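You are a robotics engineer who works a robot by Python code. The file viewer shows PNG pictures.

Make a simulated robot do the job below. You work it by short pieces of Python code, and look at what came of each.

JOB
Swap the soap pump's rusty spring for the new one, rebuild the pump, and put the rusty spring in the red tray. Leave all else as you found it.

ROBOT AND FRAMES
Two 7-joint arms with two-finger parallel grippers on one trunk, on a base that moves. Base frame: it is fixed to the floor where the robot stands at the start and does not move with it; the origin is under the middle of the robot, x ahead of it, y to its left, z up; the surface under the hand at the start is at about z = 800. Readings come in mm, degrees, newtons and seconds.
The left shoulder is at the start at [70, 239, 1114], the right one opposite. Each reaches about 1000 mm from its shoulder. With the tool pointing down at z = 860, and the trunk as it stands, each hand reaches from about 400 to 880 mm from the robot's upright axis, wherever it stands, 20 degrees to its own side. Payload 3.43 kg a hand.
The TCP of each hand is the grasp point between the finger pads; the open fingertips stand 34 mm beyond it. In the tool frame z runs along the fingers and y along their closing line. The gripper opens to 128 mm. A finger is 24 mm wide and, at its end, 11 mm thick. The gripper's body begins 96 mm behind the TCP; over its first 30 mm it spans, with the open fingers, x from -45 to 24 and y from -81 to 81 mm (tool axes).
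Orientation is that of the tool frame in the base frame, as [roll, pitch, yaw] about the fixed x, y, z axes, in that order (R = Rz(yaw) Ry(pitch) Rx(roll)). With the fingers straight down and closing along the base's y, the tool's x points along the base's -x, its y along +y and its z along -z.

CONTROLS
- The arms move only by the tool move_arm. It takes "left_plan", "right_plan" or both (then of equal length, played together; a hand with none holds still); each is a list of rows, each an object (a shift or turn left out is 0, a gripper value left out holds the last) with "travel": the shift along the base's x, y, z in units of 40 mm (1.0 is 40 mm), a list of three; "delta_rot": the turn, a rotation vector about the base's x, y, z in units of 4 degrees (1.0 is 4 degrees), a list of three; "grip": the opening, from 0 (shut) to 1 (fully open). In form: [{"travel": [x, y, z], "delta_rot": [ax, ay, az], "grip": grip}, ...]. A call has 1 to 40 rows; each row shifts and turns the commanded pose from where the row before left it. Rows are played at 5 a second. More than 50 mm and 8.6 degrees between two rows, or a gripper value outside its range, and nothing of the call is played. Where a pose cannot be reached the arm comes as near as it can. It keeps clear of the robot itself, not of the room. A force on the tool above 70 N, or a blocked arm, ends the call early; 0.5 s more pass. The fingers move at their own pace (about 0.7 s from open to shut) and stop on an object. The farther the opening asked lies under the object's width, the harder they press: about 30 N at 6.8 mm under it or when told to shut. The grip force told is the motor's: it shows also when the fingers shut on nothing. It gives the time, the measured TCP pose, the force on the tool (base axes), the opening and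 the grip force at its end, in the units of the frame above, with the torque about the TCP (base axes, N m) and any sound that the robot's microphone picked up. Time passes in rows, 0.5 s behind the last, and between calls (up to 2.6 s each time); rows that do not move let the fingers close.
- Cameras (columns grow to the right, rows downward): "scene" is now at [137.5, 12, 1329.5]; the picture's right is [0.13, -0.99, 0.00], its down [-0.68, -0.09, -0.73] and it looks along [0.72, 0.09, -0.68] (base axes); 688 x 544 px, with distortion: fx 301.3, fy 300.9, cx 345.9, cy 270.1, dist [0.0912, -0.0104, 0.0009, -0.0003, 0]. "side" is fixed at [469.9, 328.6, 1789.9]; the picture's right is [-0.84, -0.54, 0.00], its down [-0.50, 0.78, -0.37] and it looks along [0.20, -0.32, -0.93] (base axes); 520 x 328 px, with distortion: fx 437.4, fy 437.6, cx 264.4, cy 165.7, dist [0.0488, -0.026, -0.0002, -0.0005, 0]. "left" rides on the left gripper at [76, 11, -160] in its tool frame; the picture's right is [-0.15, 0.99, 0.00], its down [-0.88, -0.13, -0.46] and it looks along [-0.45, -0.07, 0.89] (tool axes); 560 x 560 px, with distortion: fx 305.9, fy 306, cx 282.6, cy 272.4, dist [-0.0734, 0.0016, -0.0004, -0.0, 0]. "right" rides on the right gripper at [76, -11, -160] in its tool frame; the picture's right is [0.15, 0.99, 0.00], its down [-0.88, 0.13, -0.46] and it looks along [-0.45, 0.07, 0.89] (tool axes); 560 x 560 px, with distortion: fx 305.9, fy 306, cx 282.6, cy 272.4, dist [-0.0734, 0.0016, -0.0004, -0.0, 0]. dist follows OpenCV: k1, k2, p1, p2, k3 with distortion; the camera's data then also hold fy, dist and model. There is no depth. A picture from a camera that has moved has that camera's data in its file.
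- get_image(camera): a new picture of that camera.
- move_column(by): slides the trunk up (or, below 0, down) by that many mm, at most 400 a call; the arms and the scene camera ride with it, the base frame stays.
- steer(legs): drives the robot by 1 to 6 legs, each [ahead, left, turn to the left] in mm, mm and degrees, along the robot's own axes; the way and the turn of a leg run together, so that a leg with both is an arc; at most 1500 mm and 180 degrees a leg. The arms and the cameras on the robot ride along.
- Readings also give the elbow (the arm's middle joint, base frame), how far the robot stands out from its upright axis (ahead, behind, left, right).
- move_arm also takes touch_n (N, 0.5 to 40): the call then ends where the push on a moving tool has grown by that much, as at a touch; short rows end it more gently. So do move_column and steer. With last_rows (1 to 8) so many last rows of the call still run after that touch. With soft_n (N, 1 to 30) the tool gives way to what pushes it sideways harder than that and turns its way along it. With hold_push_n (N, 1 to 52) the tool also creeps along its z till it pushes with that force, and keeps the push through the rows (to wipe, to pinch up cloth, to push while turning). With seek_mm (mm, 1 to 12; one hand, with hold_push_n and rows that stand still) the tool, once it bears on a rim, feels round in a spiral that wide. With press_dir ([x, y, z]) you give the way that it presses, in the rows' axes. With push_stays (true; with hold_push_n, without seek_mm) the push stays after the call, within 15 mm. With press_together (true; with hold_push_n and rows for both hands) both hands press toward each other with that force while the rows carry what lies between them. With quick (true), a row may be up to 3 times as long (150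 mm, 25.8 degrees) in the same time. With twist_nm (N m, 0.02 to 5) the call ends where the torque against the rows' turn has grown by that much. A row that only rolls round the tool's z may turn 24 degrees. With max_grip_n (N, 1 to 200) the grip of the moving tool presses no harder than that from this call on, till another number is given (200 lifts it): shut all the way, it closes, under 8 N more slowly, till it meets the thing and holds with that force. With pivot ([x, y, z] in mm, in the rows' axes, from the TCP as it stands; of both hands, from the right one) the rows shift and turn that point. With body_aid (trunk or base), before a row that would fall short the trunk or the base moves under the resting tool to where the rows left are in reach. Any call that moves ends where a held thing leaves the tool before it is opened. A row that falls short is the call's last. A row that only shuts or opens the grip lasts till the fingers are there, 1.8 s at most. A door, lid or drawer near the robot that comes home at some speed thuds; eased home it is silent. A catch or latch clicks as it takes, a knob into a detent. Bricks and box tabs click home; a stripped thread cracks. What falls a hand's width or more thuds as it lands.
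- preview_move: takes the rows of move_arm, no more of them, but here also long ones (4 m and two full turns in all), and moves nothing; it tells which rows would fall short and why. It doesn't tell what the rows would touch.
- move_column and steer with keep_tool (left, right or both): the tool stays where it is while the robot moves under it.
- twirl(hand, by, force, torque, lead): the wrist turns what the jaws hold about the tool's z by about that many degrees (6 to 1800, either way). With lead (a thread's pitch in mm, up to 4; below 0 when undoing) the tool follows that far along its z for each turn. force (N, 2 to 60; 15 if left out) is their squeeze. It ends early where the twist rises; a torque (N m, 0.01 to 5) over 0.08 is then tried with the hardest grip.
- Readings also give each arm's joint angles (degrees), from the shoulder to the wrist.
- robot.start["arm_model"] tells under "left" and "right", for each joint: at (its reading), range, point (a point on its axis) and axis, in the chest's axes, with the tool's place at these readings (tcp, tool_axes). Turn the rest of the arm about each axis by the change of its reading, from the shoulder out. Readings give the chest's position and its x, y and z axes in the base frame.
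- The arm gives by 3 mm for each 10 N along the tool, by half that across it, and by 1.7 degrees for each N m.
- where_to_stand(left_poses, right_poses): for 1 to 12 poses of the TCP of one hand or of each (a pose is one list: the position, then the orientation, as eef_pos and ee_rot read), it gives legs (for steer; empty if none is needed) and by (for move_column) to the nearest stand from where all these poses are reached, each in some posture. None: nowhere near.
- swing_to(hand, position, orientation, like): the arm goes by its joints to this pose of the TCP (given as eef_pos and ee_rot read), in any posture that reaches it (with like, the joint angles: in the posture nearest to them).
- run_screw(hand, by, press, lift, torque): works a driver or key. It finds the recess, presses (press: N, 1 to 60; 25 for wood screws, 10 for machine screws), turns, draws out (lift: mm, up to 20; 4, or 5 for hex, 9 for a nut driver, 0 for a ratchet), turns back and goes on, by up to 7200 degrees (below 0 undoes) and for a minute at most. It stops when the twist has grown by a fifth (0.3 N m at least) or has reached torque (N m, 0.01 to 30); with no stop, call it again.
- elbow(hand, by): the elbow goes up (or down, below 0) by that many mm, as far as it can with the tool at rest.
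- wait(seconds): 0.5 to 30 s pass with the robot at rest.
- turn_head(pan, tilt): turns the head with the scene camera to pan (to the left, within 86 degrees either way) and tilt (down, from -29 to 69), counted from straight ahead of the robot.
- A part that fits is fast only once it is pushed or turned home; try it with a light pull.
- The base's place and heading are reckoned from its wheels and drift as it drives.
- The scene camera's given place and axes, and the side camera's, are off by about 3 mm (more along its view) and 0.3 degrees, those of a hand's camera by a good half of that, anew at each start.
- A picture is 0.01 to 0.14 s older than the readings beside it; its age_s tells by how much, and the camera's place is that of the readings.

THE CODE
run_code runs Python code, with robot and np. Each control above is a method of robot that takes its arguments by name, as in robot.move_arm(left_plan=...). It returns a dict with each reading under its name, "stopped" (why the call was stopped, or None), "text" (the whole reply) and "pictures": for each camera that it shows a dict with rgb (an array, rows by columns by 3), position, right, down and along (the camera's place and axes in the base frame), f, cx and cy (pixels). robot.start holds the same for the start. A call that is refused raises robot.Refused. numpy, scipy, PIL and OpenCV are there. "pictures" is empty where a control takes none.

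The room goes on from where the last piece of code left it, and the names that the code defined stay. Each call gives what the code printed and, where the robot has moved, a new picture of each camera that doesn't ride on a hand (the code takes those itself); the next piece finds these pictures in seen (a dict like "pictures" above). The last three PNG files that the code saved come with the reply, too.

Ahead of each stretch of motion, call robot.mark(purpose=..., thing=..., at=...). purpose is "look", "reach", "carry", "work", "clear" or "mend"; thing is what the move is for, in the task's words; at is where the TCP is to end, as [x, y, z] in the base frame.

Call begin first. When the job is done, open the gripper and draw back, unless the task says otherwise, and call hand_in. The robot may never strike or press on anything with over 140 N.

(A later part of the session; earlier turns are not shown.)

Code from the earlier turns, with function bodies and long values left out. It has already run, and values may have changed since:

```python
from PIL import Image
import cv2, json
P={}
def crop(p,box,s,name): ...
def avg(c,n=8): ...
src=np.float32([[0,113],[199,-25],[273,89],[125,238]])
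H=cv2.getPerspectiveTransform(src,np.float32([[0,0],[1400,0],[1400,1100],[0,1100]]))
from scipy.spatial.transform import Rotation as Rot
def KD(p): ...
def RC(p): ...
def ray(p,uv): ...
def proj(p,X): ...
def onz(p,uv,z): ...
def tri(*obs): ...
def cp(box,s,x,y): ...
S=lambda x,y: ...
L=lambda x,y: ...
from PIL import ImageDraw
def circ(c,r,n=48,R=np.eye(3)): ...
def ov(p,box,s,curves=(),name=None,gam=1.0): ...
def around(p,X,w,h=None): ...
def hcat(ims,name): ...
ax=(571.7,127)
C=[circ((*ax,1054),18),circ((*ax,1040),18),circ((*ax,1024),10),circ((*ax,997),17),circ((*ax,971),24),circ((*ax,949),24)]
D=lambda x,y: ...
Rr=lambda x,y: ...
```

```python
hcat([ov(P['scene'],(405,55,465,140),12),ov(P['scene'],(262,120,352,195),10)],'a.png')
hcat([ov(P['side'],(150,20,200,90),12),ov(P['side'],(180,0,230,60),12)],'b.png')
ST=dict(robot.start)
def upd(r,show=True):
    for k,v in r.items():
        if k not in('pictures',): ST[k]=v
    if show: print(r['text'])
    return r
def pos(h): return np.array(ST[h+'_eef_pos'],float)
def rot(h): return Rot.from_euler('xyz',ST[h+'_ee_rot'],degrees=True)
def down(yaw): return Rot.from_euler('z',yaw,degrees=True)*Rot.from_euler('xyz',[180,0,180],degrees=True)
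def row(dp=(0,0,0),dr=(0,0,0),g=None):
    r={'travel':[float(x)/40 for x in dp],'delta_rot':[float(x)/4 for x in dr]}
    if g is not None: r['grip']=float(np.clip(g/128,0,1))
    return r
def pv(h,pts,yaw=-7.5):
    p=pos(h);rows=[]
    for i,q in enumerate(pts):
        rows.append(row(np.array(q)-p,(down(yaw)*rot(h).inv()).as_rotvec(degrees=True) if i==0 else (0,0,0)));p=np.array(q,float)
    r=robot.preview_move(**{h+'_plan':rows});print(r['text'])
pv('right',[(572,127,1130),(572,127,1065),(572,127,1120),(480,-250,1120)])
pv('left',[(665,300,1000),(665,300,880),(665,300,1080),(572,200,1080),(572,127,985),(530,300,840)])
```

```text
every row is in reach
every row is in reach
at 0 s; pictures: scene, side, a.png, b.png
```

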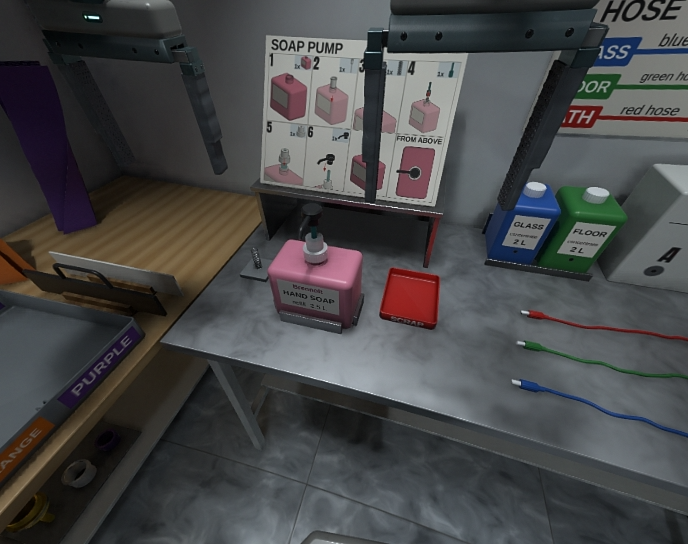

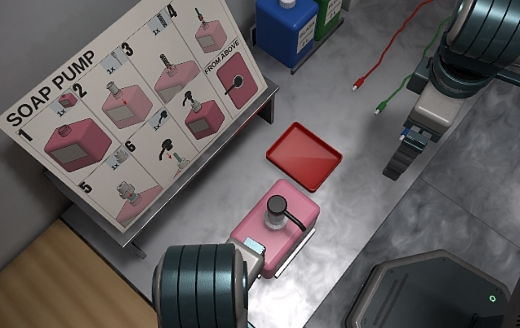

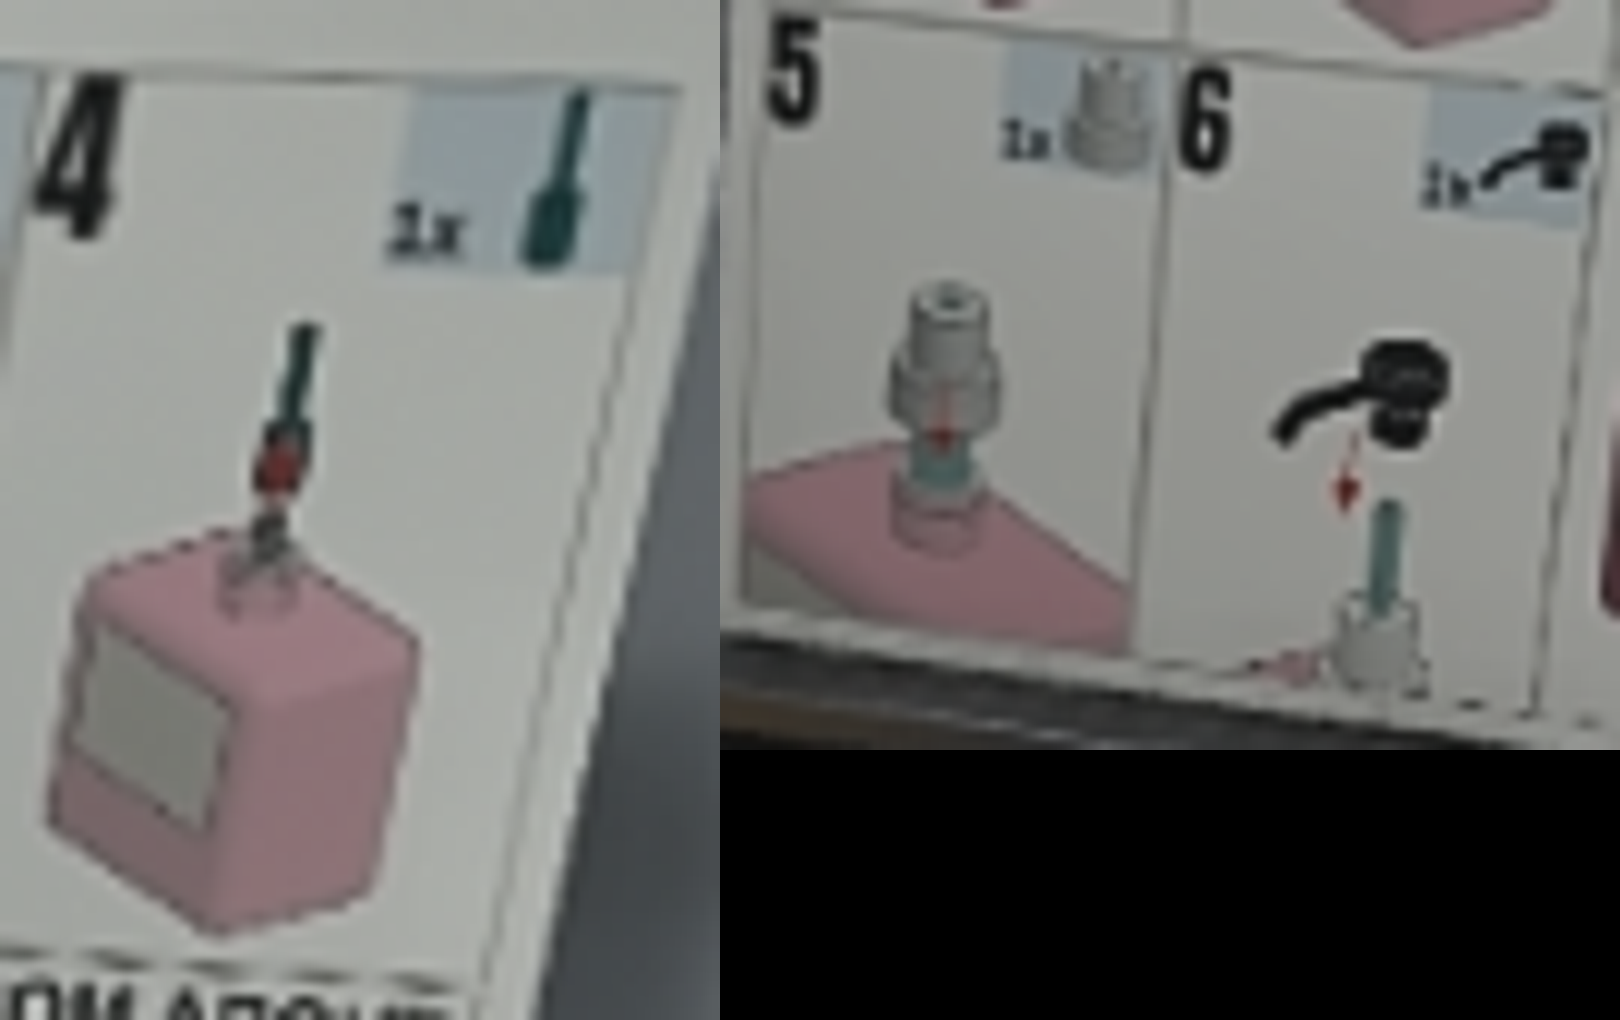

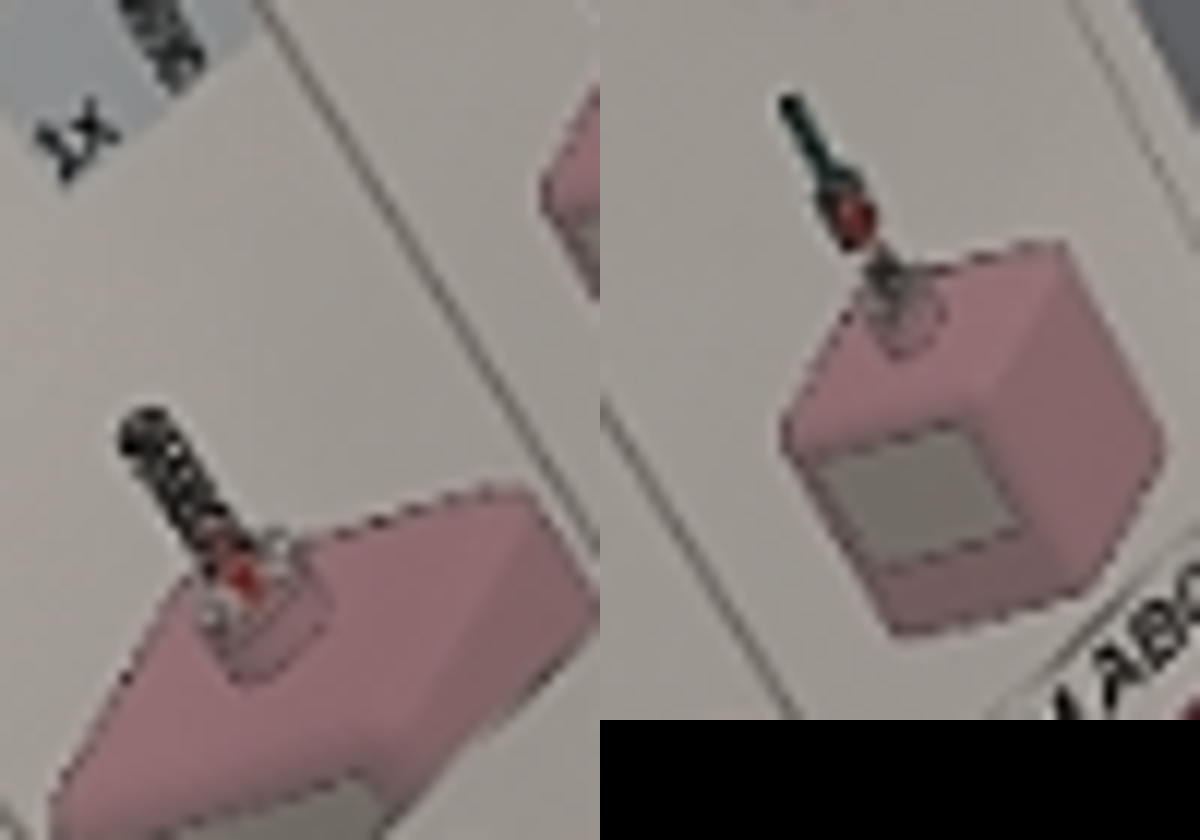

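```python
from scipy.spatial.transform import Slerp
def smooth_path(pts,rad=40):
    pts=[np.array(p,float) for p in pts]; out=[pts[0]]
    for i in range(1,len(pts)-1):
        a,b,c=pts[i-1],pts[i],pts[i+1]; la=np.linalg.norm(b-a); lc=np.linalg.norm(c-b)
        rr=rad[i-1] if hasattr(rad,'__len__') else rad
        r1=min(rr,la*(0.95 if i==1 else .5)); r2=min(rr,lc*(0.95 if i==len(pts)-2 else .5))
        p0=b+(a-b)/la*r1;p2=b+(c-b)/lc*r2
        for t in np.linspace(0,1,15): out.append((1-t)**2*p0+2*t*(1-t)*b+t*t*p2)
    out.append(pts[-1]); return np.array(out)
def plan(h,pts,R=None,g=None,v=38,n=None,rad=40,gwin=(0,.7),rwin=(0,1),p0=None,R0=None):
    p0=pos(h) if p0 is None else np.array(p0,float); R0=rot(h) if R0 is None else R0
    path=smooth_path([p0]+list(pts),rad); s=np.r_[0,np.cumsum(np.linalg.norm(np.diff(path,axis=0),axis=1))]
    rv=np.zeros(3) if R is None else (R*R0.inv()).as_rotvec(degrees=True)
    if n is None: n=int(max(2,np.ceil(s[-1]/v*1.35),np.ceil(np.linalg.norm(rv)/7.5*1.35/(rwin[1]-rwin[0]))))
    t=(np.arange(n)+.5)/n; w=np.minimum(1,np.minimum(t,1-t)/.25); u=np.r_[0,np.cumsum(w)]/w.sum()
    Q=np.c_[[np.interp(u*s[-1],s,path[:,k]) for k in range(3)]].T
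    if rwin==(0,1): ur=u
    else: ur=np.interp(np.clip((np.arange(n+1)/n-rwin[0])/(rwin[1]-rwin[0]),0,1),np.arange(n+1)/n,u)
    rows=[]; sent=False
    for i in range(n):
        gg=None
        if g is not None:
            f=np.clip(((i+1)/n-gwin[0])/(gwin[1]-gwin[0]),0,1)
            if f>0: gg=ST[h+'_opening']*(1-f)+g*f
        rows.append(row(Q[i+1]-Q[i],rv*(ur[i+1]-ur[i]),gg))
    return rows
def brief(h,r=None):
    print(h,'t',ST['clock'],'pos',ST[h+'_eef_pos'],'rot',ST[h+'_ee_rot'],'F',ST[h+'_contact_force'],'T',ST[h+'_wrist_torque'],'open',ST[h+'_opening'],'gf',ST[h+'_finger_force'],'q',ST[h+'_joint angles'])
def extra(r):
    for l in r['text'].split('\n'):
        if not l.startswith(('left_','right_','clock','trunk','robot x','stands out','chest','head pan')): print('  >>',l)
def mv(h,rows,**k):
    r=robot.move_arm(**{h+'_plan':rows},**k); upd(r,False); brief(h); extra(r); return r
YAW=-7.5
robot.mark(purpose='reach',thing='pump head',at=[572,127,1062])
r=robot.move_arm(right_plan=plan('right',[(572,127,1150),(572,127,1105)],down(YAW),g=58)); upd(r)
PR1=avg('right',4)
C=[circ((*ax,1054),17.5),circ((*ax,1042),17.5),circ((*ax,1025),9.5),circ((*ax,997),16),circ((*ax,971),23),circ((*ax,951),23)]
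ov(PR1,(0,0,560,560),2,name='a.png')
ov(PR1,around(PR1,(*ax,1020),80),7,C,'b.png',gam=.7)
```

```text
clock: 3.4
left_eef_pos: [542.8, 317.5, 1159.3]
left_ee_rot: [-179.9, 0.0, 180.0]
left_contact_force: [-0.2, 0.5, 0.0]
left_wrist_torque: [0.0, 0.02, 0.02]
left_opening: 128.0
left_finger_force: 0.1
left_joint angles: [114.3, 49.7, -79.5, 98.8, -68.3, 115.2, -124.4]
left_elbow: [340.5, 543.6, 1244.4]
right_eef_pos: [570.7, 126.4, 1105.2]
right_ee_rot: [179.9, 0.0, 172.9]
right_contact_force: [-0.2, -0.4, 0.3]
right_wrist_torque: [0.0, -0.02, -0.01]
right_opening: 58.2
right_finger_force: 0.1
right_joint angles: [113.2, -1.8, -87.5, 73.3, -68.3, 97.7, -95.6]
right_elbow: [463.4, -190.7, 1283.3]
right joints allow a turn about the tool's z of: [290.0, -80.0]
trunk travel left (down, up): [-594.0, 346.0]
robot x, y, heading: [0.2, 0.9, 0.1]
stands out: [617.0, 299.0, 626.0, 299.0]
chest position: [5.0, 2.2, 1115.1]
chest axes: [[1.0, 0.0, -0.0042], [0.0, 1.0, -0.0017], [0.0042, 0.0017, 1.0]]
head pan, tilt: [7.3, 42.9]
at 3 s; pictures: scene, side, a.png, b.png
```

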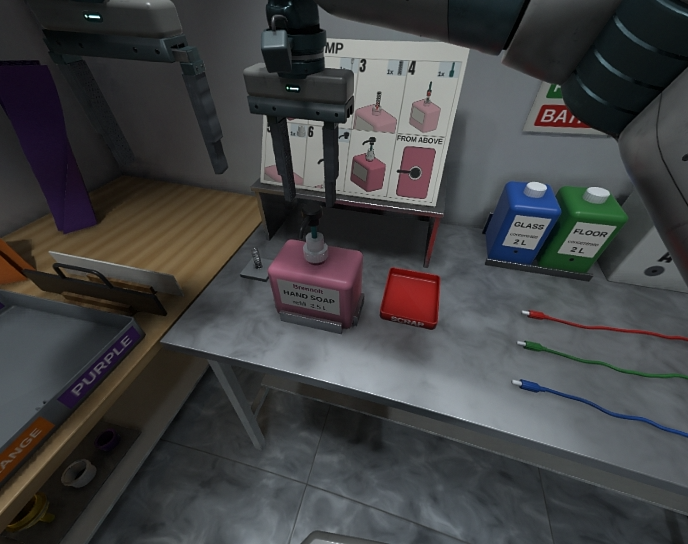

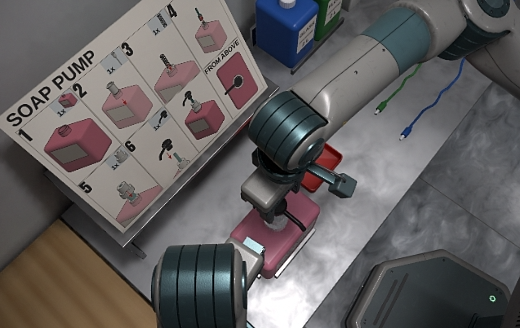

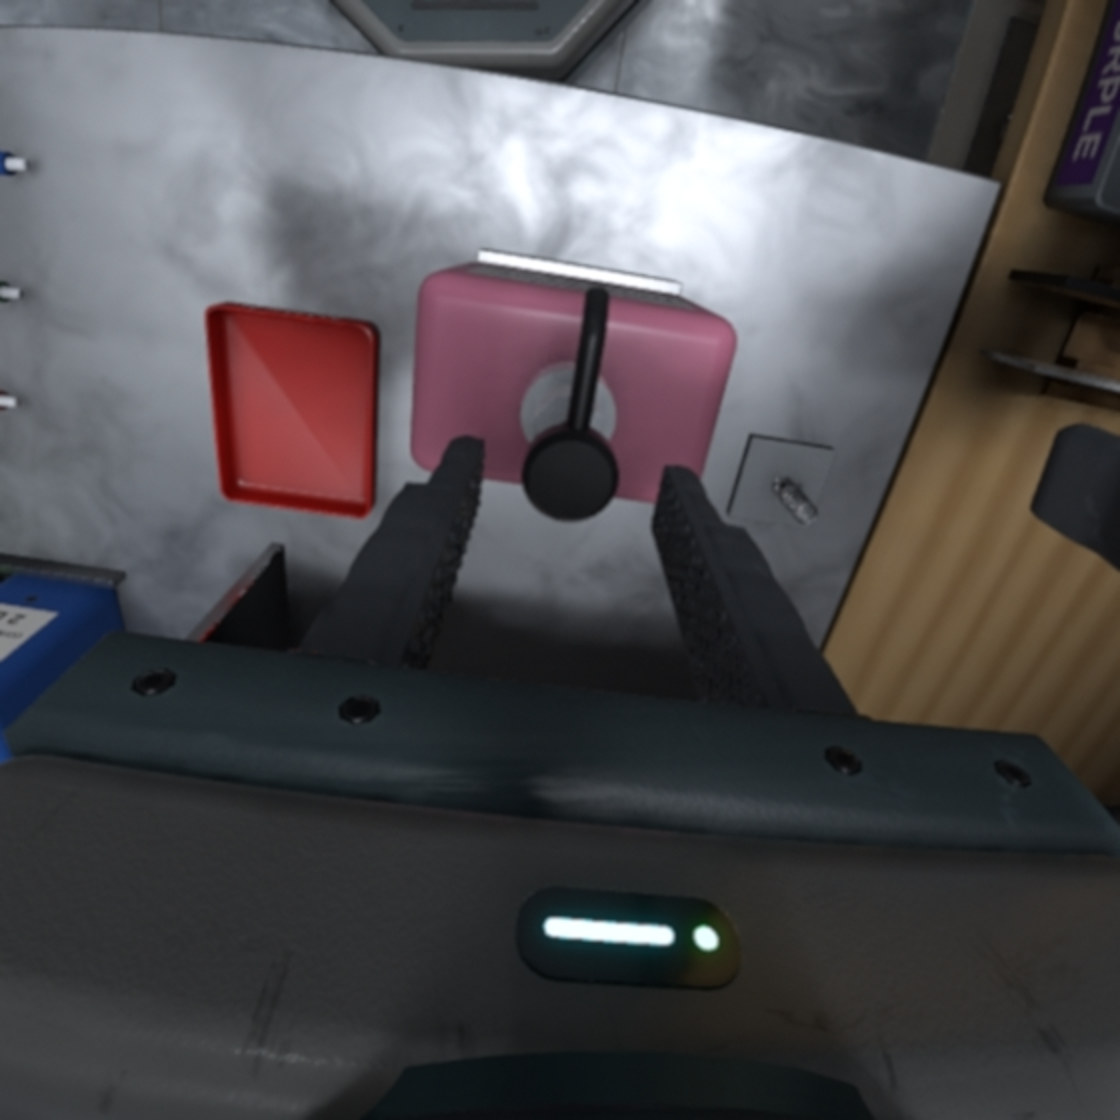

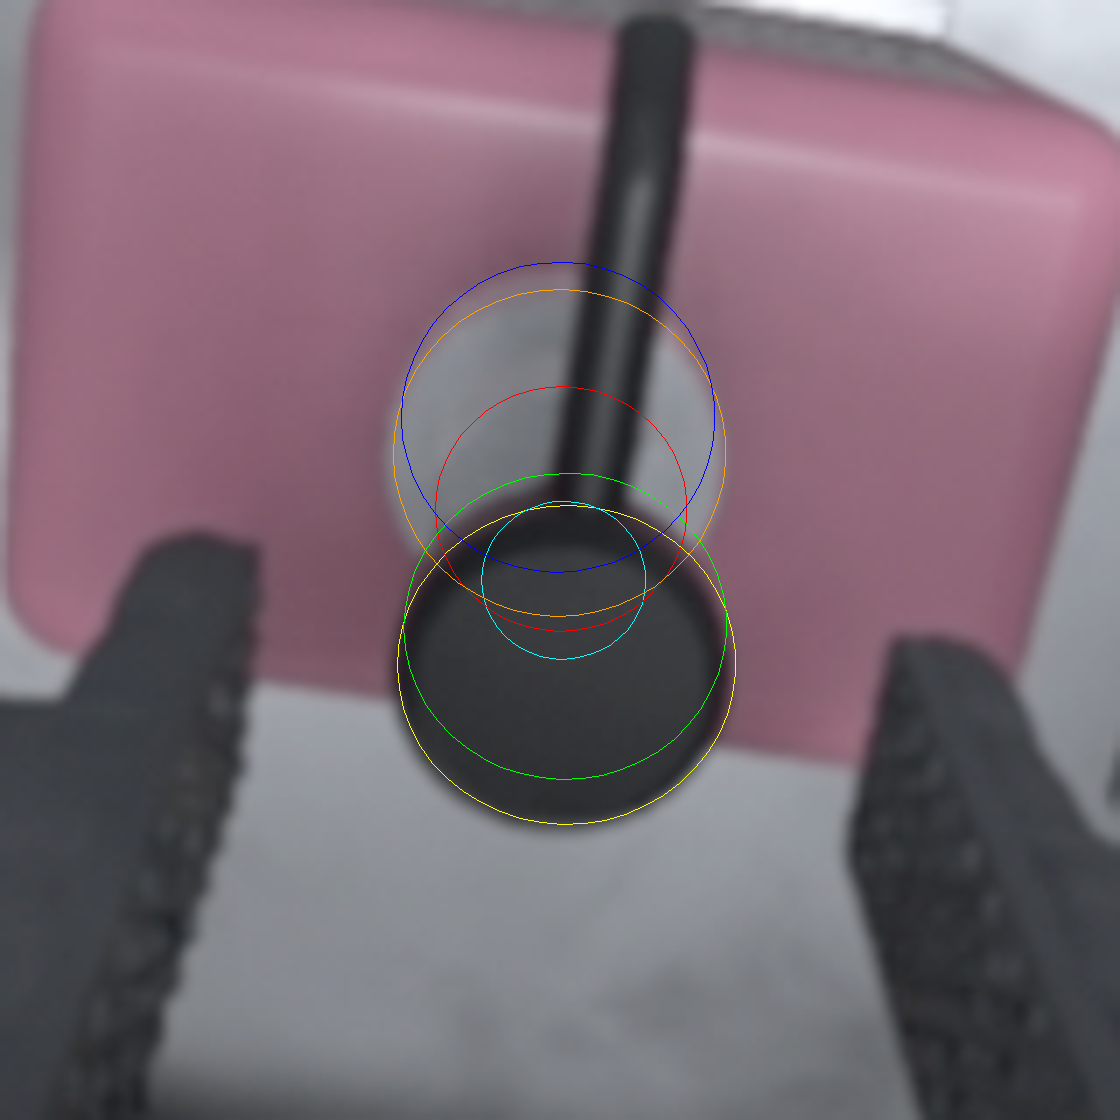

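```python
print(tri((PR1,cp(around(PR1,(*ax,1020),80),7,562,680)),L(188,570),S(617,150)))
ax=(572.6,126.3)
r=mv('right',plan('right',[(*ax,1062)],down(YAW),g=42,n=4,gwin=(0,1))+[row(g=0),row(),row()],max_grip_n=40)
PR2=avg('right',4); PS=avg('scene',4); PL=avg('left',4)
def fing(h,z=34,w=12):
    o=ST[h+'_opening']/2; return [pos(h)+rot(h).apply([[w,s*o,0],[w,s*o,z],[-w,s*o,z],[-w,s*o,0]]) for s in(-1,1)]
hcat([ov(PR2,around(PR2,(*ax,1040),70),6,fing('right'),gam=.6),ov(PL,around(PL,(*ax,1030),60),7,fing('right'),gam=.6)],'a.png')
```

```text
(array([ 572.14,  126.21, 1055.59]), [0.3, 0.2, 0.2])
right t 5.5 pos [571.9, 127.5, 1061.4] rot [-179.9, -0.1, 172.2] F [-0.9, 0.2, 0.4] T [-0.01, 0.02, 0.02] open 34.8 gf 30.1 q [110.1, -1.3, -89.2, 76.5, -70.6, 94.8, -93.4]
  >> right joints allow a turn about the tool's z of: [290.0, -80.0]
at 6 s; pictures: scene, side, a.png
```

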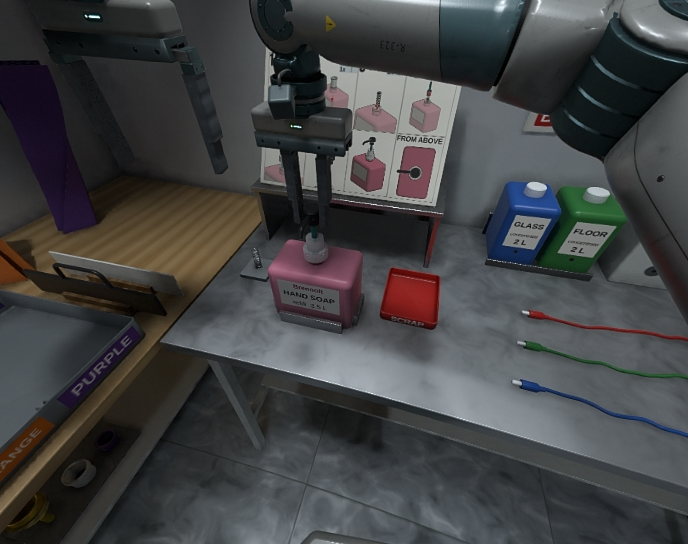

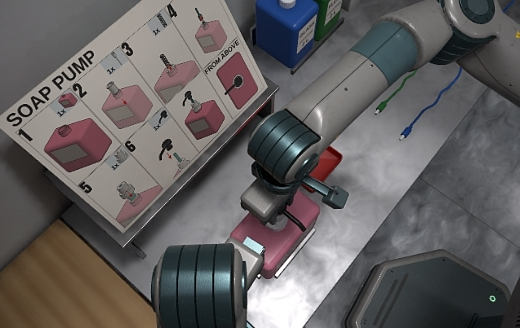

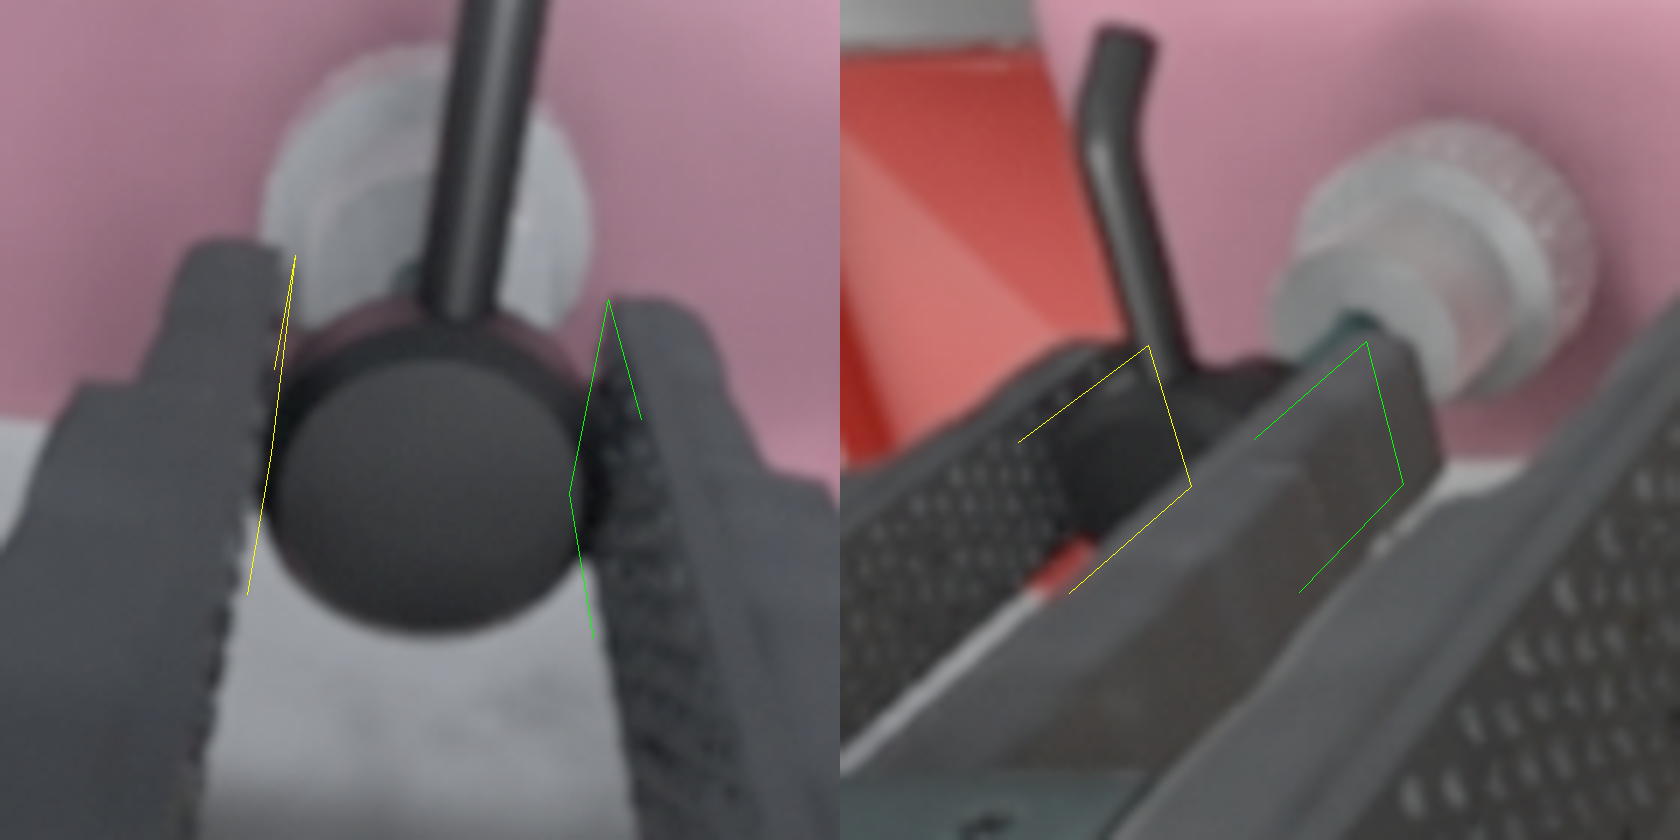

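```python
HEAD_POSE=(pos('right'),rot('right'))
robot.mark(purpose='work',thing='pump head',at=[572,127,1092])
r=mv('right',[row((0,0,2))]*5+[row((0,0,4))]*5,touch_n=20)
PR3=avg('right',4); PS=avg('scene',4); PL=avg('left',4)
hcat([ov(PR3,around(PR3,(*ax,1060),70),5,gam=.6),ov(PL,around(PL,(*ax,1030),60),6,gam=.6),ov(PS,(260,170,370,340),5,gam=.6)],'a.png')
```

```text
right t 8.0 pos [572.7, 127.2, 1090.3] rot [-179.9, -0.1, 172.2] F [-0.8, -0.6, -0.5] T [0.01, -0.02, 0.01] open 34.8 gf 29.4 q [112.6, -1.7, -88.6, 74.2, -68.5, 96.5, -94.7]
  >> right joints allow a turn about the tool's z of: [290.0, -80.0]
  >> heard: pop
at 8 s; pictures: scene, side, a.png
```

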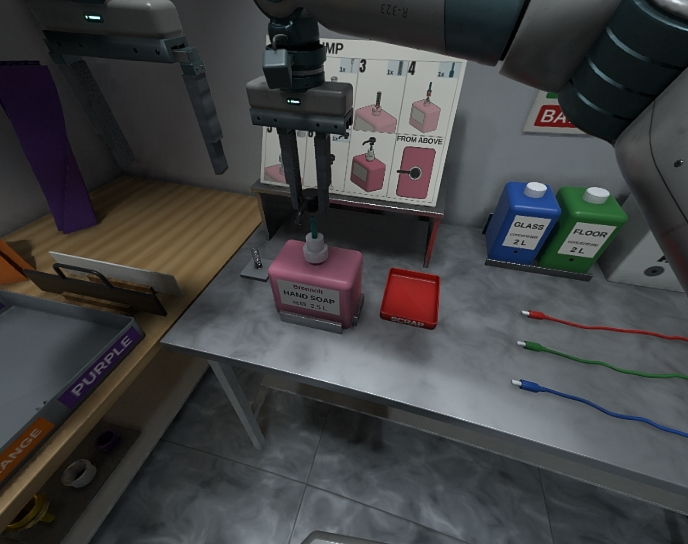

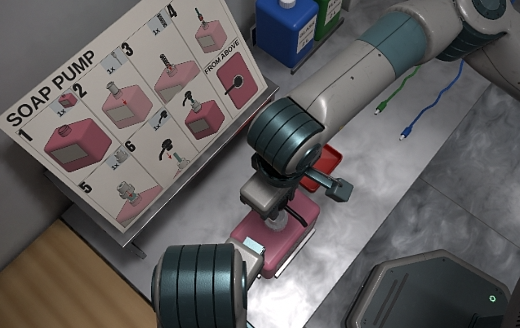

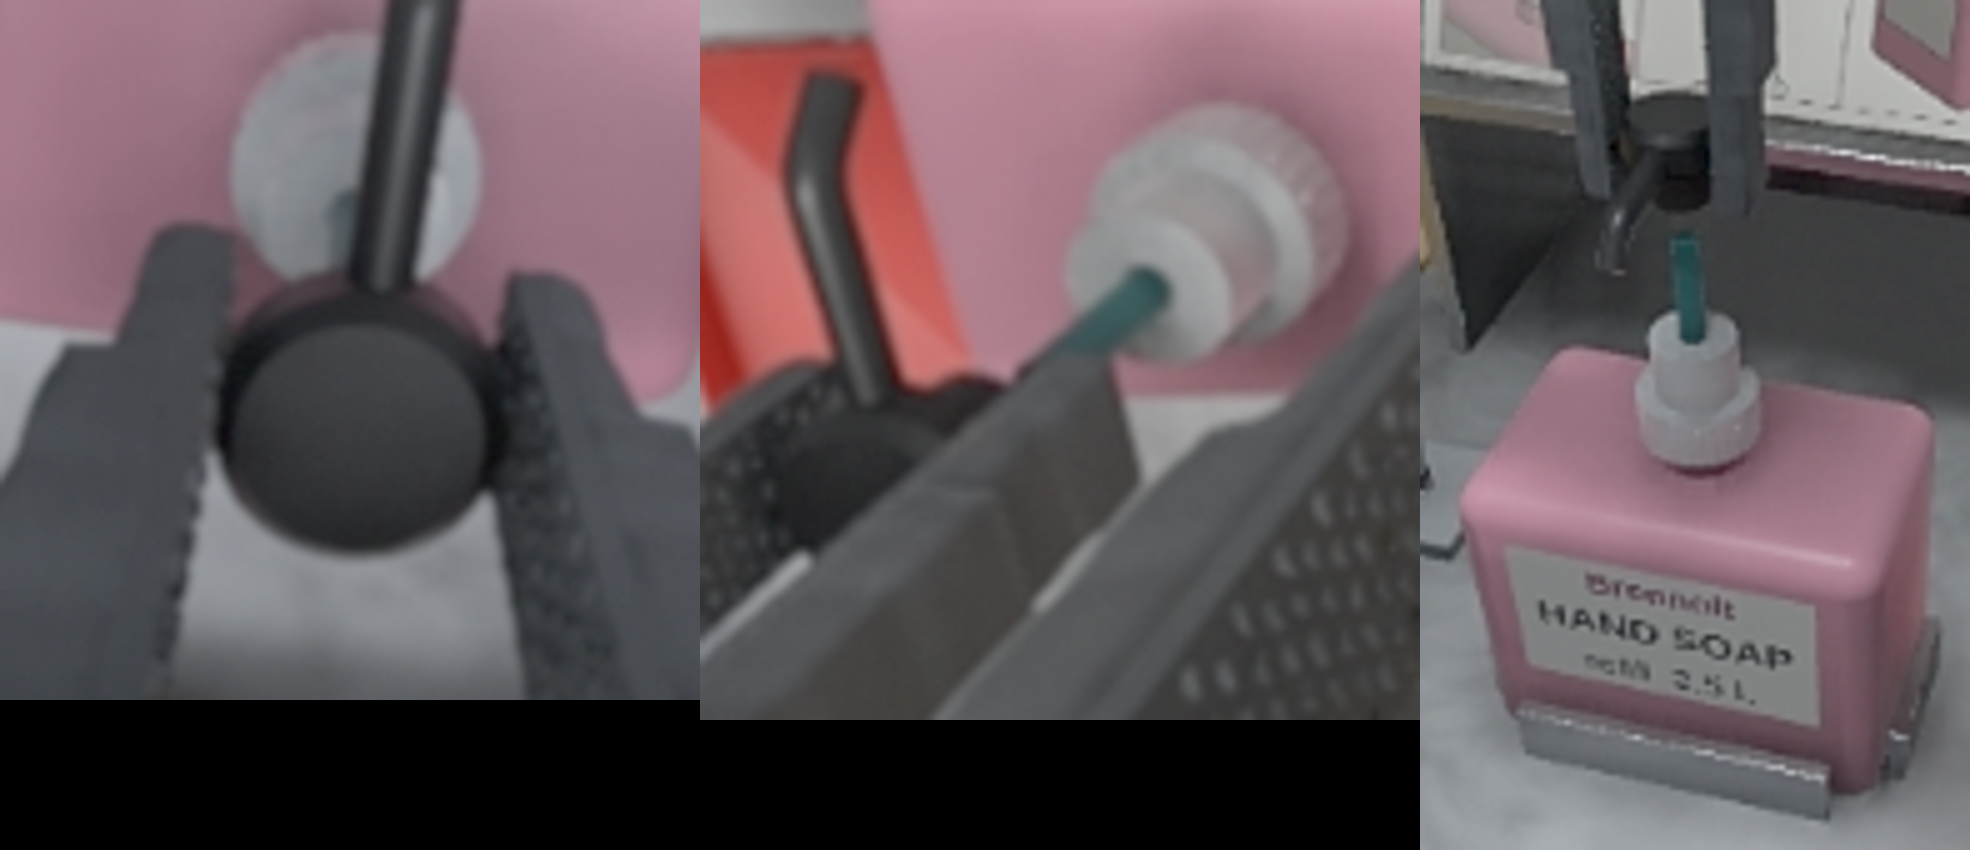

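```python
PR3pose=(pos('right'),rot('right')); PS3=PS; PL3=PL
robot.mark(purpose='reach',thing='pump collar',at=[572,127,989])
n=13
rp=plan('right',[(565,100,1125),(480,-180,1140)],down(YAW),n=n)
lp=plan('left',[(572.3,126.8,1115),(572.3,126.8,1030)],down(YAW),g=66,n=n,rad=45)
rp=rp+[row()]*2; lp=[row()]*2+lp
print(robot.preview_move(left_plan=lp,right_plan=rp)['text'])
r=robot.move_arm(left_plan=lp,right_plan=rp); upd(r)
PL=avg('left',4);PR=avg('right',4);PS=avg('scene',4)
ax=(572.3,126.8)
def CM(ax): return [circ((*ax,1038),4.5),circ((*ax,997),4.5),circ((*ax,997),16),circ((*ax,972),16),circ((*ax,971),23),circ((*ax,951),23)]
hcat([ov(PL,around(PL,(*ax,1000),70),7,CM(ax),gam=.7),ov(PR,around(PR,(*ax,1000),40),8,CM(ax),gam=.7)],'a.png')
ov(PL,(0,0,560,560),2,name='b.png')
```

```text
every row is in reach
clock: 12.2
left_eef_pos: [570.2, 124.5, 1030.0]
left_ee_rot: [179.6, 0.1, 172.7]
left_contact_force: [0.4, -0.9, -0.8]
left_wrist_torque: [0.01, -0.01, -0.01]
left_opening: 66.4
left_finger_force: 0.1
left_joint angles: [112.5, 31.0, -97.2, 103.3, -70.7, 90.3, -116.3]
left_elbow: [426.7, 430.5, 1258.1]
right_eef_pos: [479.7, -180.9, 1141.0]
right_ee_rot: [-179.9, -0.1, 172.2]
right_contact_force: [0.5, -0.4, -0.2]
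right_wrist_torque: [0.03, 0.01, 0.02]
right_opening: 34.8
right_finger_force: 30.1
right_joint angles: [117.8, 39.9, -82.6, 112.2, -60.0, 104.1, -94.7]
right_elbow: [378.3, -491.2, 1280.4]
left joints allow a turn about the tool's z of: [60.0, -310.0]
right joints allow a turn about the tool's z of: [300.0, -80.0]
trunk travel left (down, up): [-594.0, 346.0]
robot x, y, heading: [0.2, 0.9, 0.1]
stands out: [619.0, 299.0, 503.0, 562.0]
chest position: [4.2, 0.4, 1113.6]
chest axes: [[1.0, 0.0, -0.0041], [0.0, 1.0, 0.0003], [0.0041, -0.0003, 1.0]]
head pan, tilt: [7.3, 42.9]
at 12 s; pictures: scene, side, a.png, b.png
```

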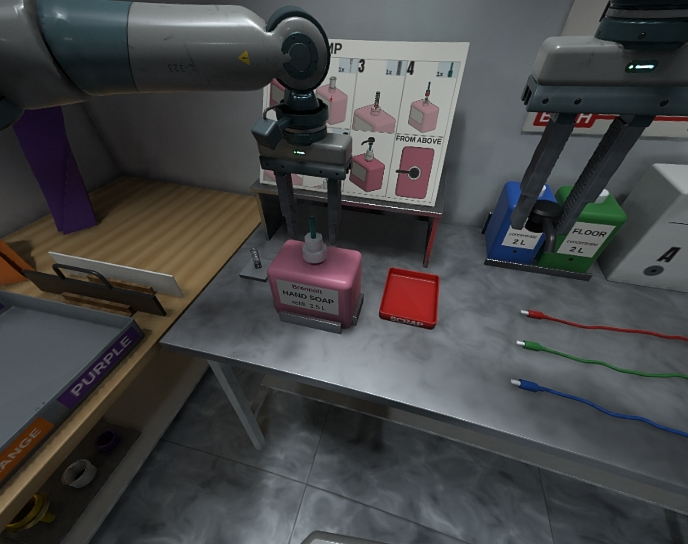

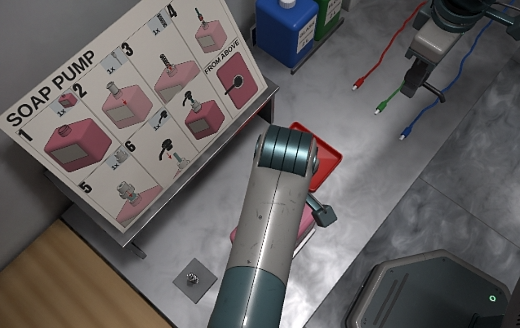

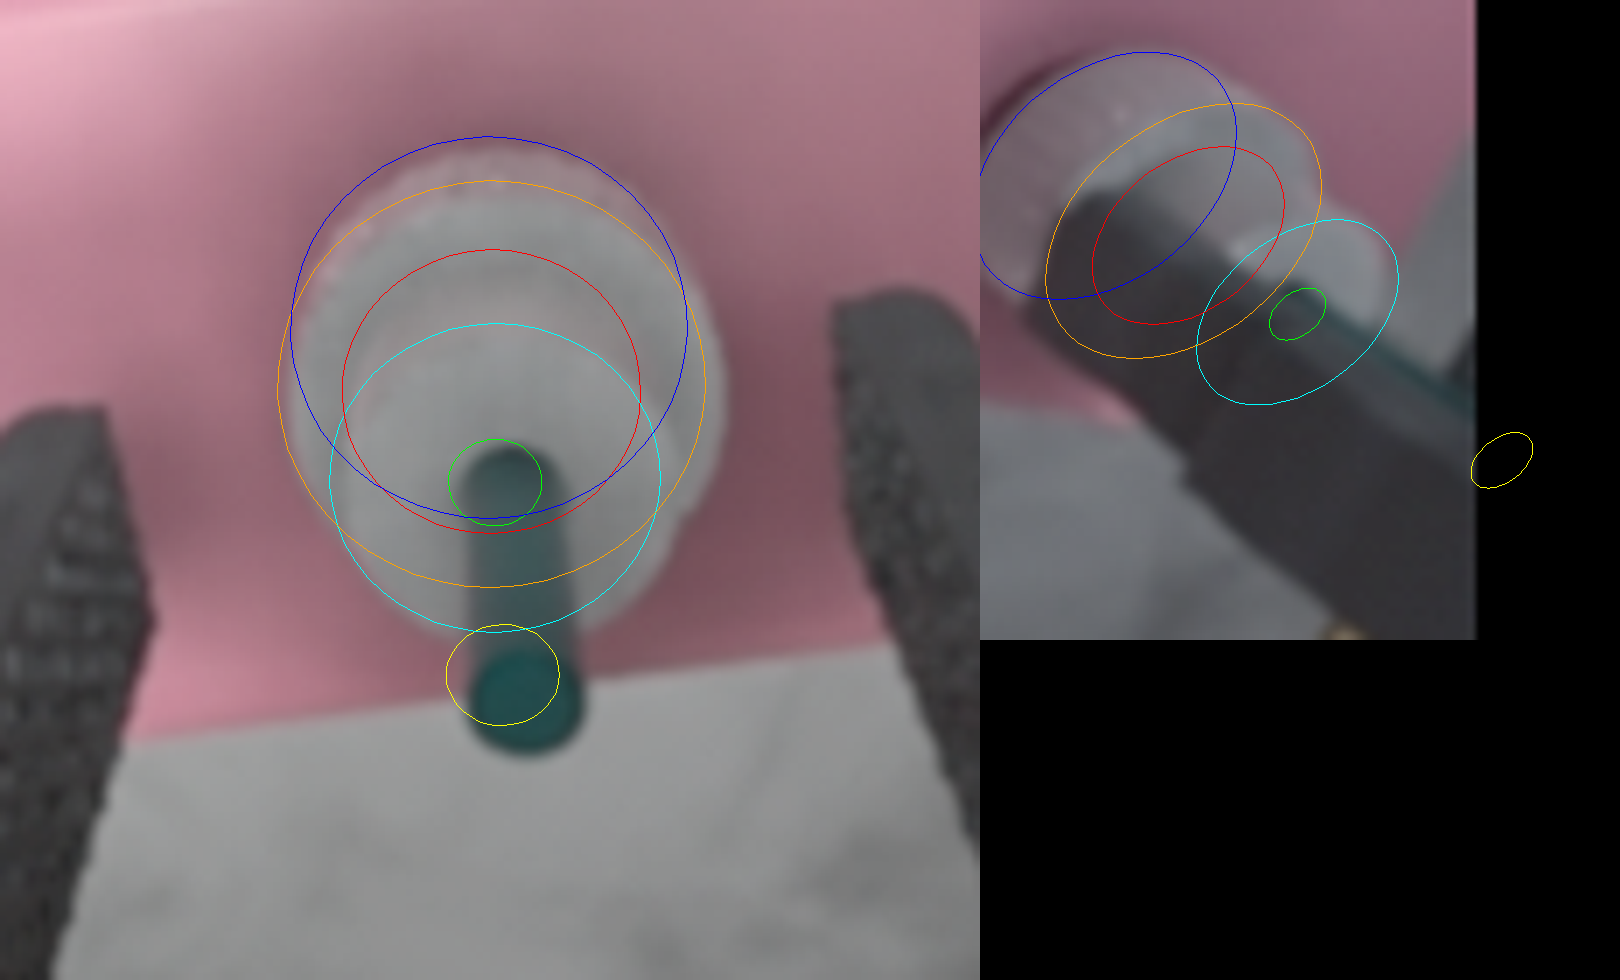

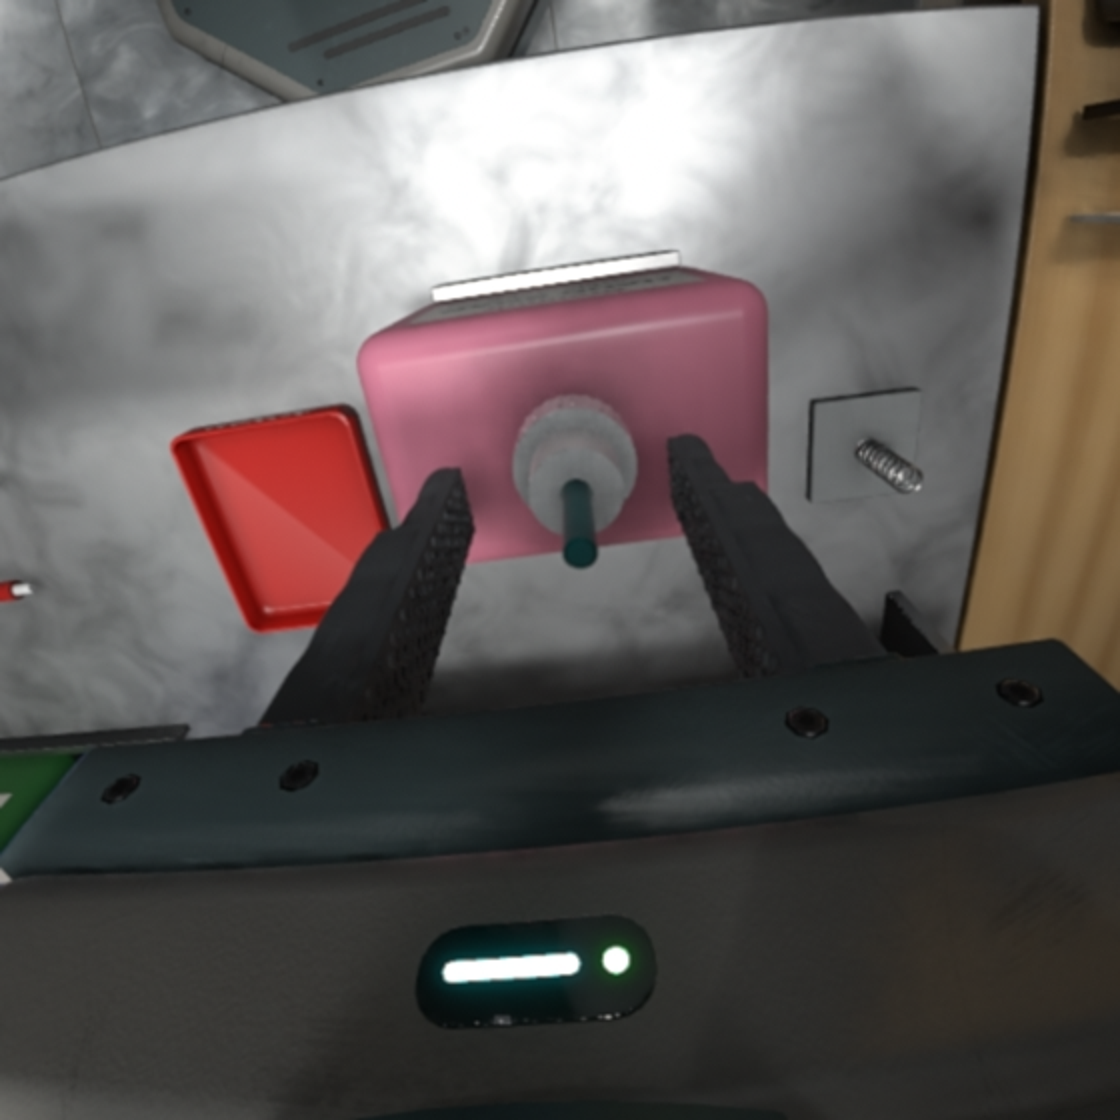

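```python
def totool(h,X): return rot(h).inv().apply(np.array(X)-pos(h))
def ontool(h,p,uv,z):
    o,d=ray(p,uv);o=totool(h,o);d=rot(h).inv().apply(d);return o+d*(z-o[2])/d[2]
b=around(PL,(*ax,1000),70)
for q in [(104,407),(157,622),(833,303),(850,525)]: print(ontool('left',PL,cp(b,7,*q),34))
print('cam in tool',totool('left',PL['position']))
print('stem top',tri((PL,cp(b,7,528,703)),(PS3,cp((260,170),5,1686-1420,240))))
print('stem base',onz(PL,cp(b,7,513,491),997),'ring',onz(PL,cp(b,7,509,397),971))
print('spring top',tri((PL,(454,239)),L(1118,497),S(152,472)),'base',tri((PL,(434,224.5)),L(1120,422),S(192,625)))
hcat([ov(PL,around(PL,(*ax,1000),90),6,fing('left'),gam=.7),ov(PL,(395,185,475,260),10,gam=.8)],'a.png')
PL4=PL
```

```text
[ 11.2  -33.63  34.  ]
[-11.88 -33.47  34.  ]
[11.15 36.19 34.  ]
[-11.63  36.14  34.  ]
cam in tool [  74.91   11.95 -159.85]
stem top (array([ 577.41,  127.65, 1033.7 ]), [0.1, 0.1])
stem base [573.57 128.24 997.  ] ring [573.28 128.49 971.  ]
spring top (array([665.47, 300.27, 874.32]), [0.2, 0.1, 0.2]) base (array([666.37, 301.93, 813.41]), [3.7, 2.2, 1.8])
at 12 s; pictures: a.png
```

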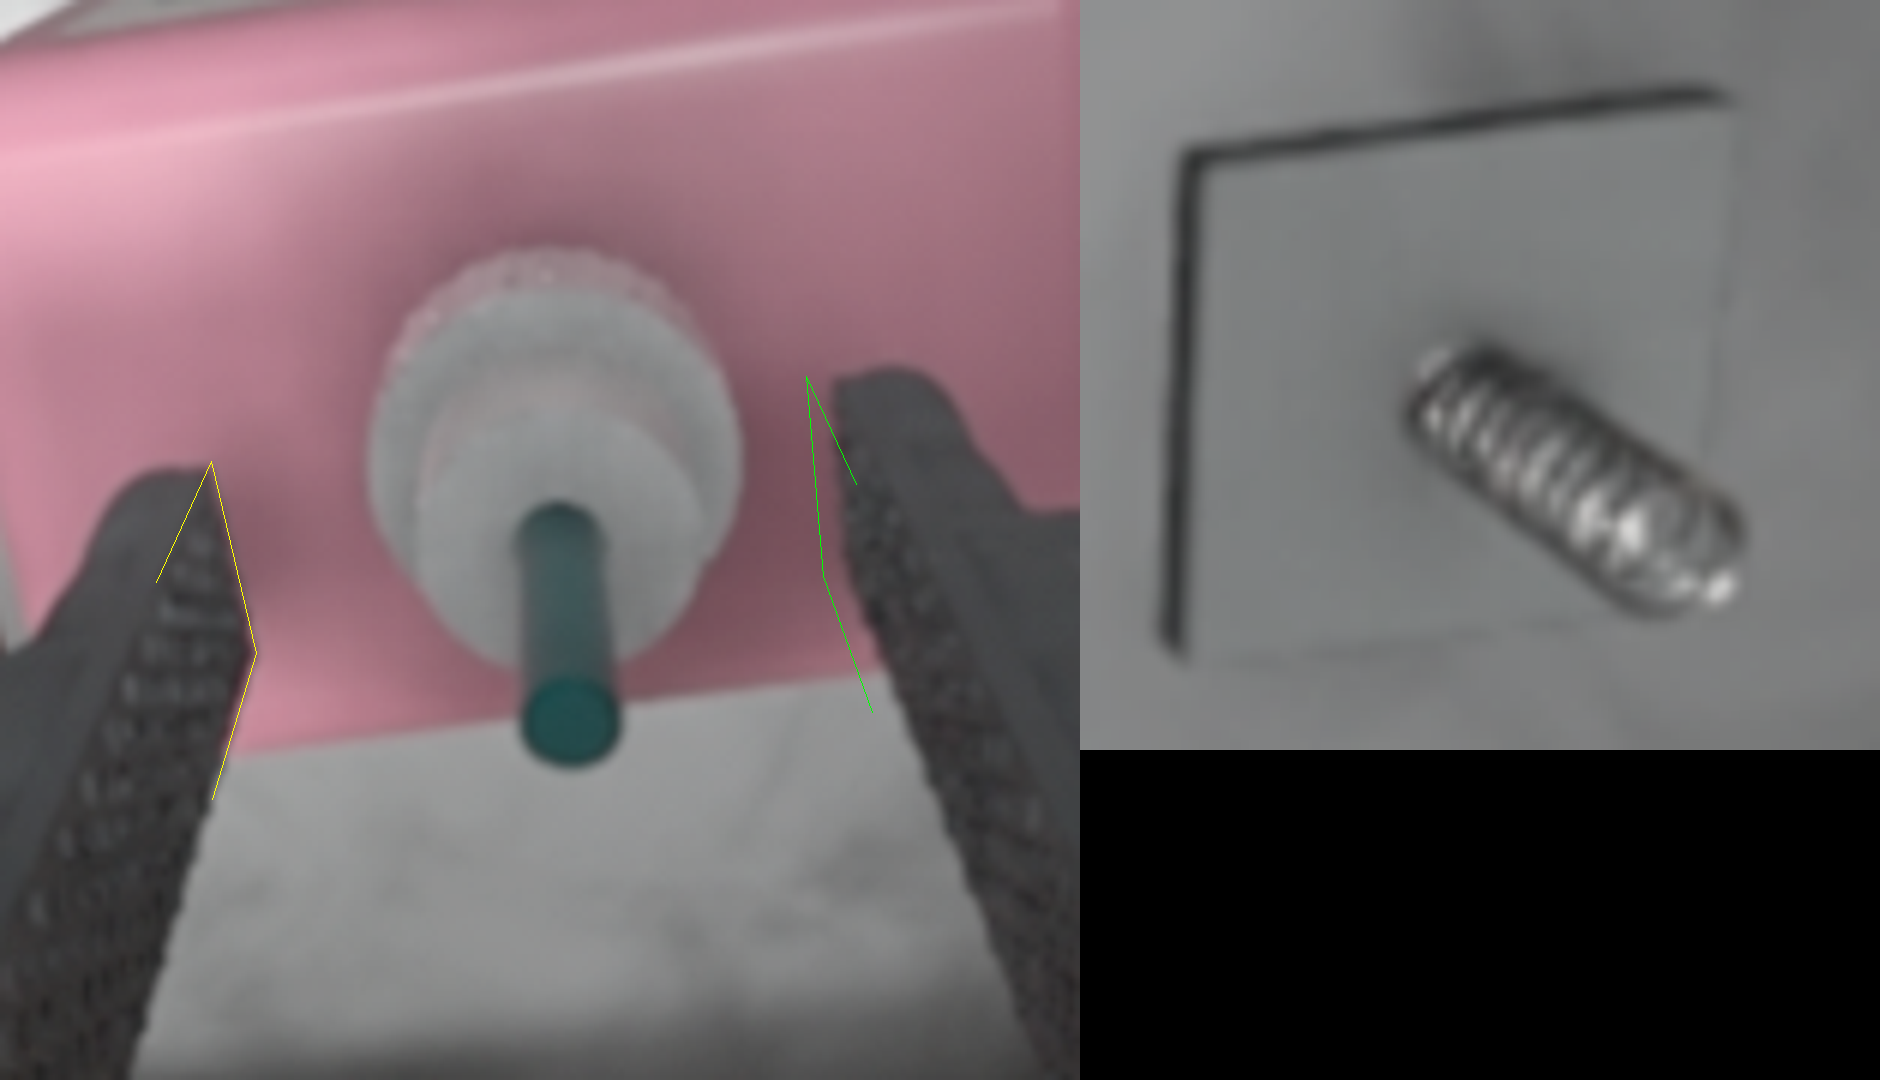

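```python
ax=(572.8,127.0)
r=mv('left',plan('left',[(572.4,126.5,989)],down(YAW),g=56,n=4,gwin=(0,1)))
CAMOFF={'left':np.array([0.3,-1.3,0]),'right':np.zeros(3)}
def hand(h,n=4):
    p=avg(h,n); p['position']=p['position']+rot(h).apply(CAMOFF[h]); return p
PL=hand('left')
def CM(ax): return [circ((*ax,1041),4.5),circ((*ax,997),4.5),circ((*ax,997),16),circ((*ax,972),16),circ((*ax,971),23),circ((*ax,951),23)]
ov(PL,around(PL,(*ax,1000),80),7,CM(ax),'a.png',gam=.7)
```

```text
left t 13.3 pos [571.9, 128.5, 990.3] rot [179.9, 0.0, 172.6] F [0.0, -0.2, -0.1] T [-0.03, -0.01, 0.03] open 56.3 gf 0.0 q [108.9, 31.9, -98.2, 105.2, -74.3, 87.6, -115.5]
  >> left joints allow a turn about the tool's z of: [50.0, -310.0]
at 13 s; pictures: scene, side, a.png
```

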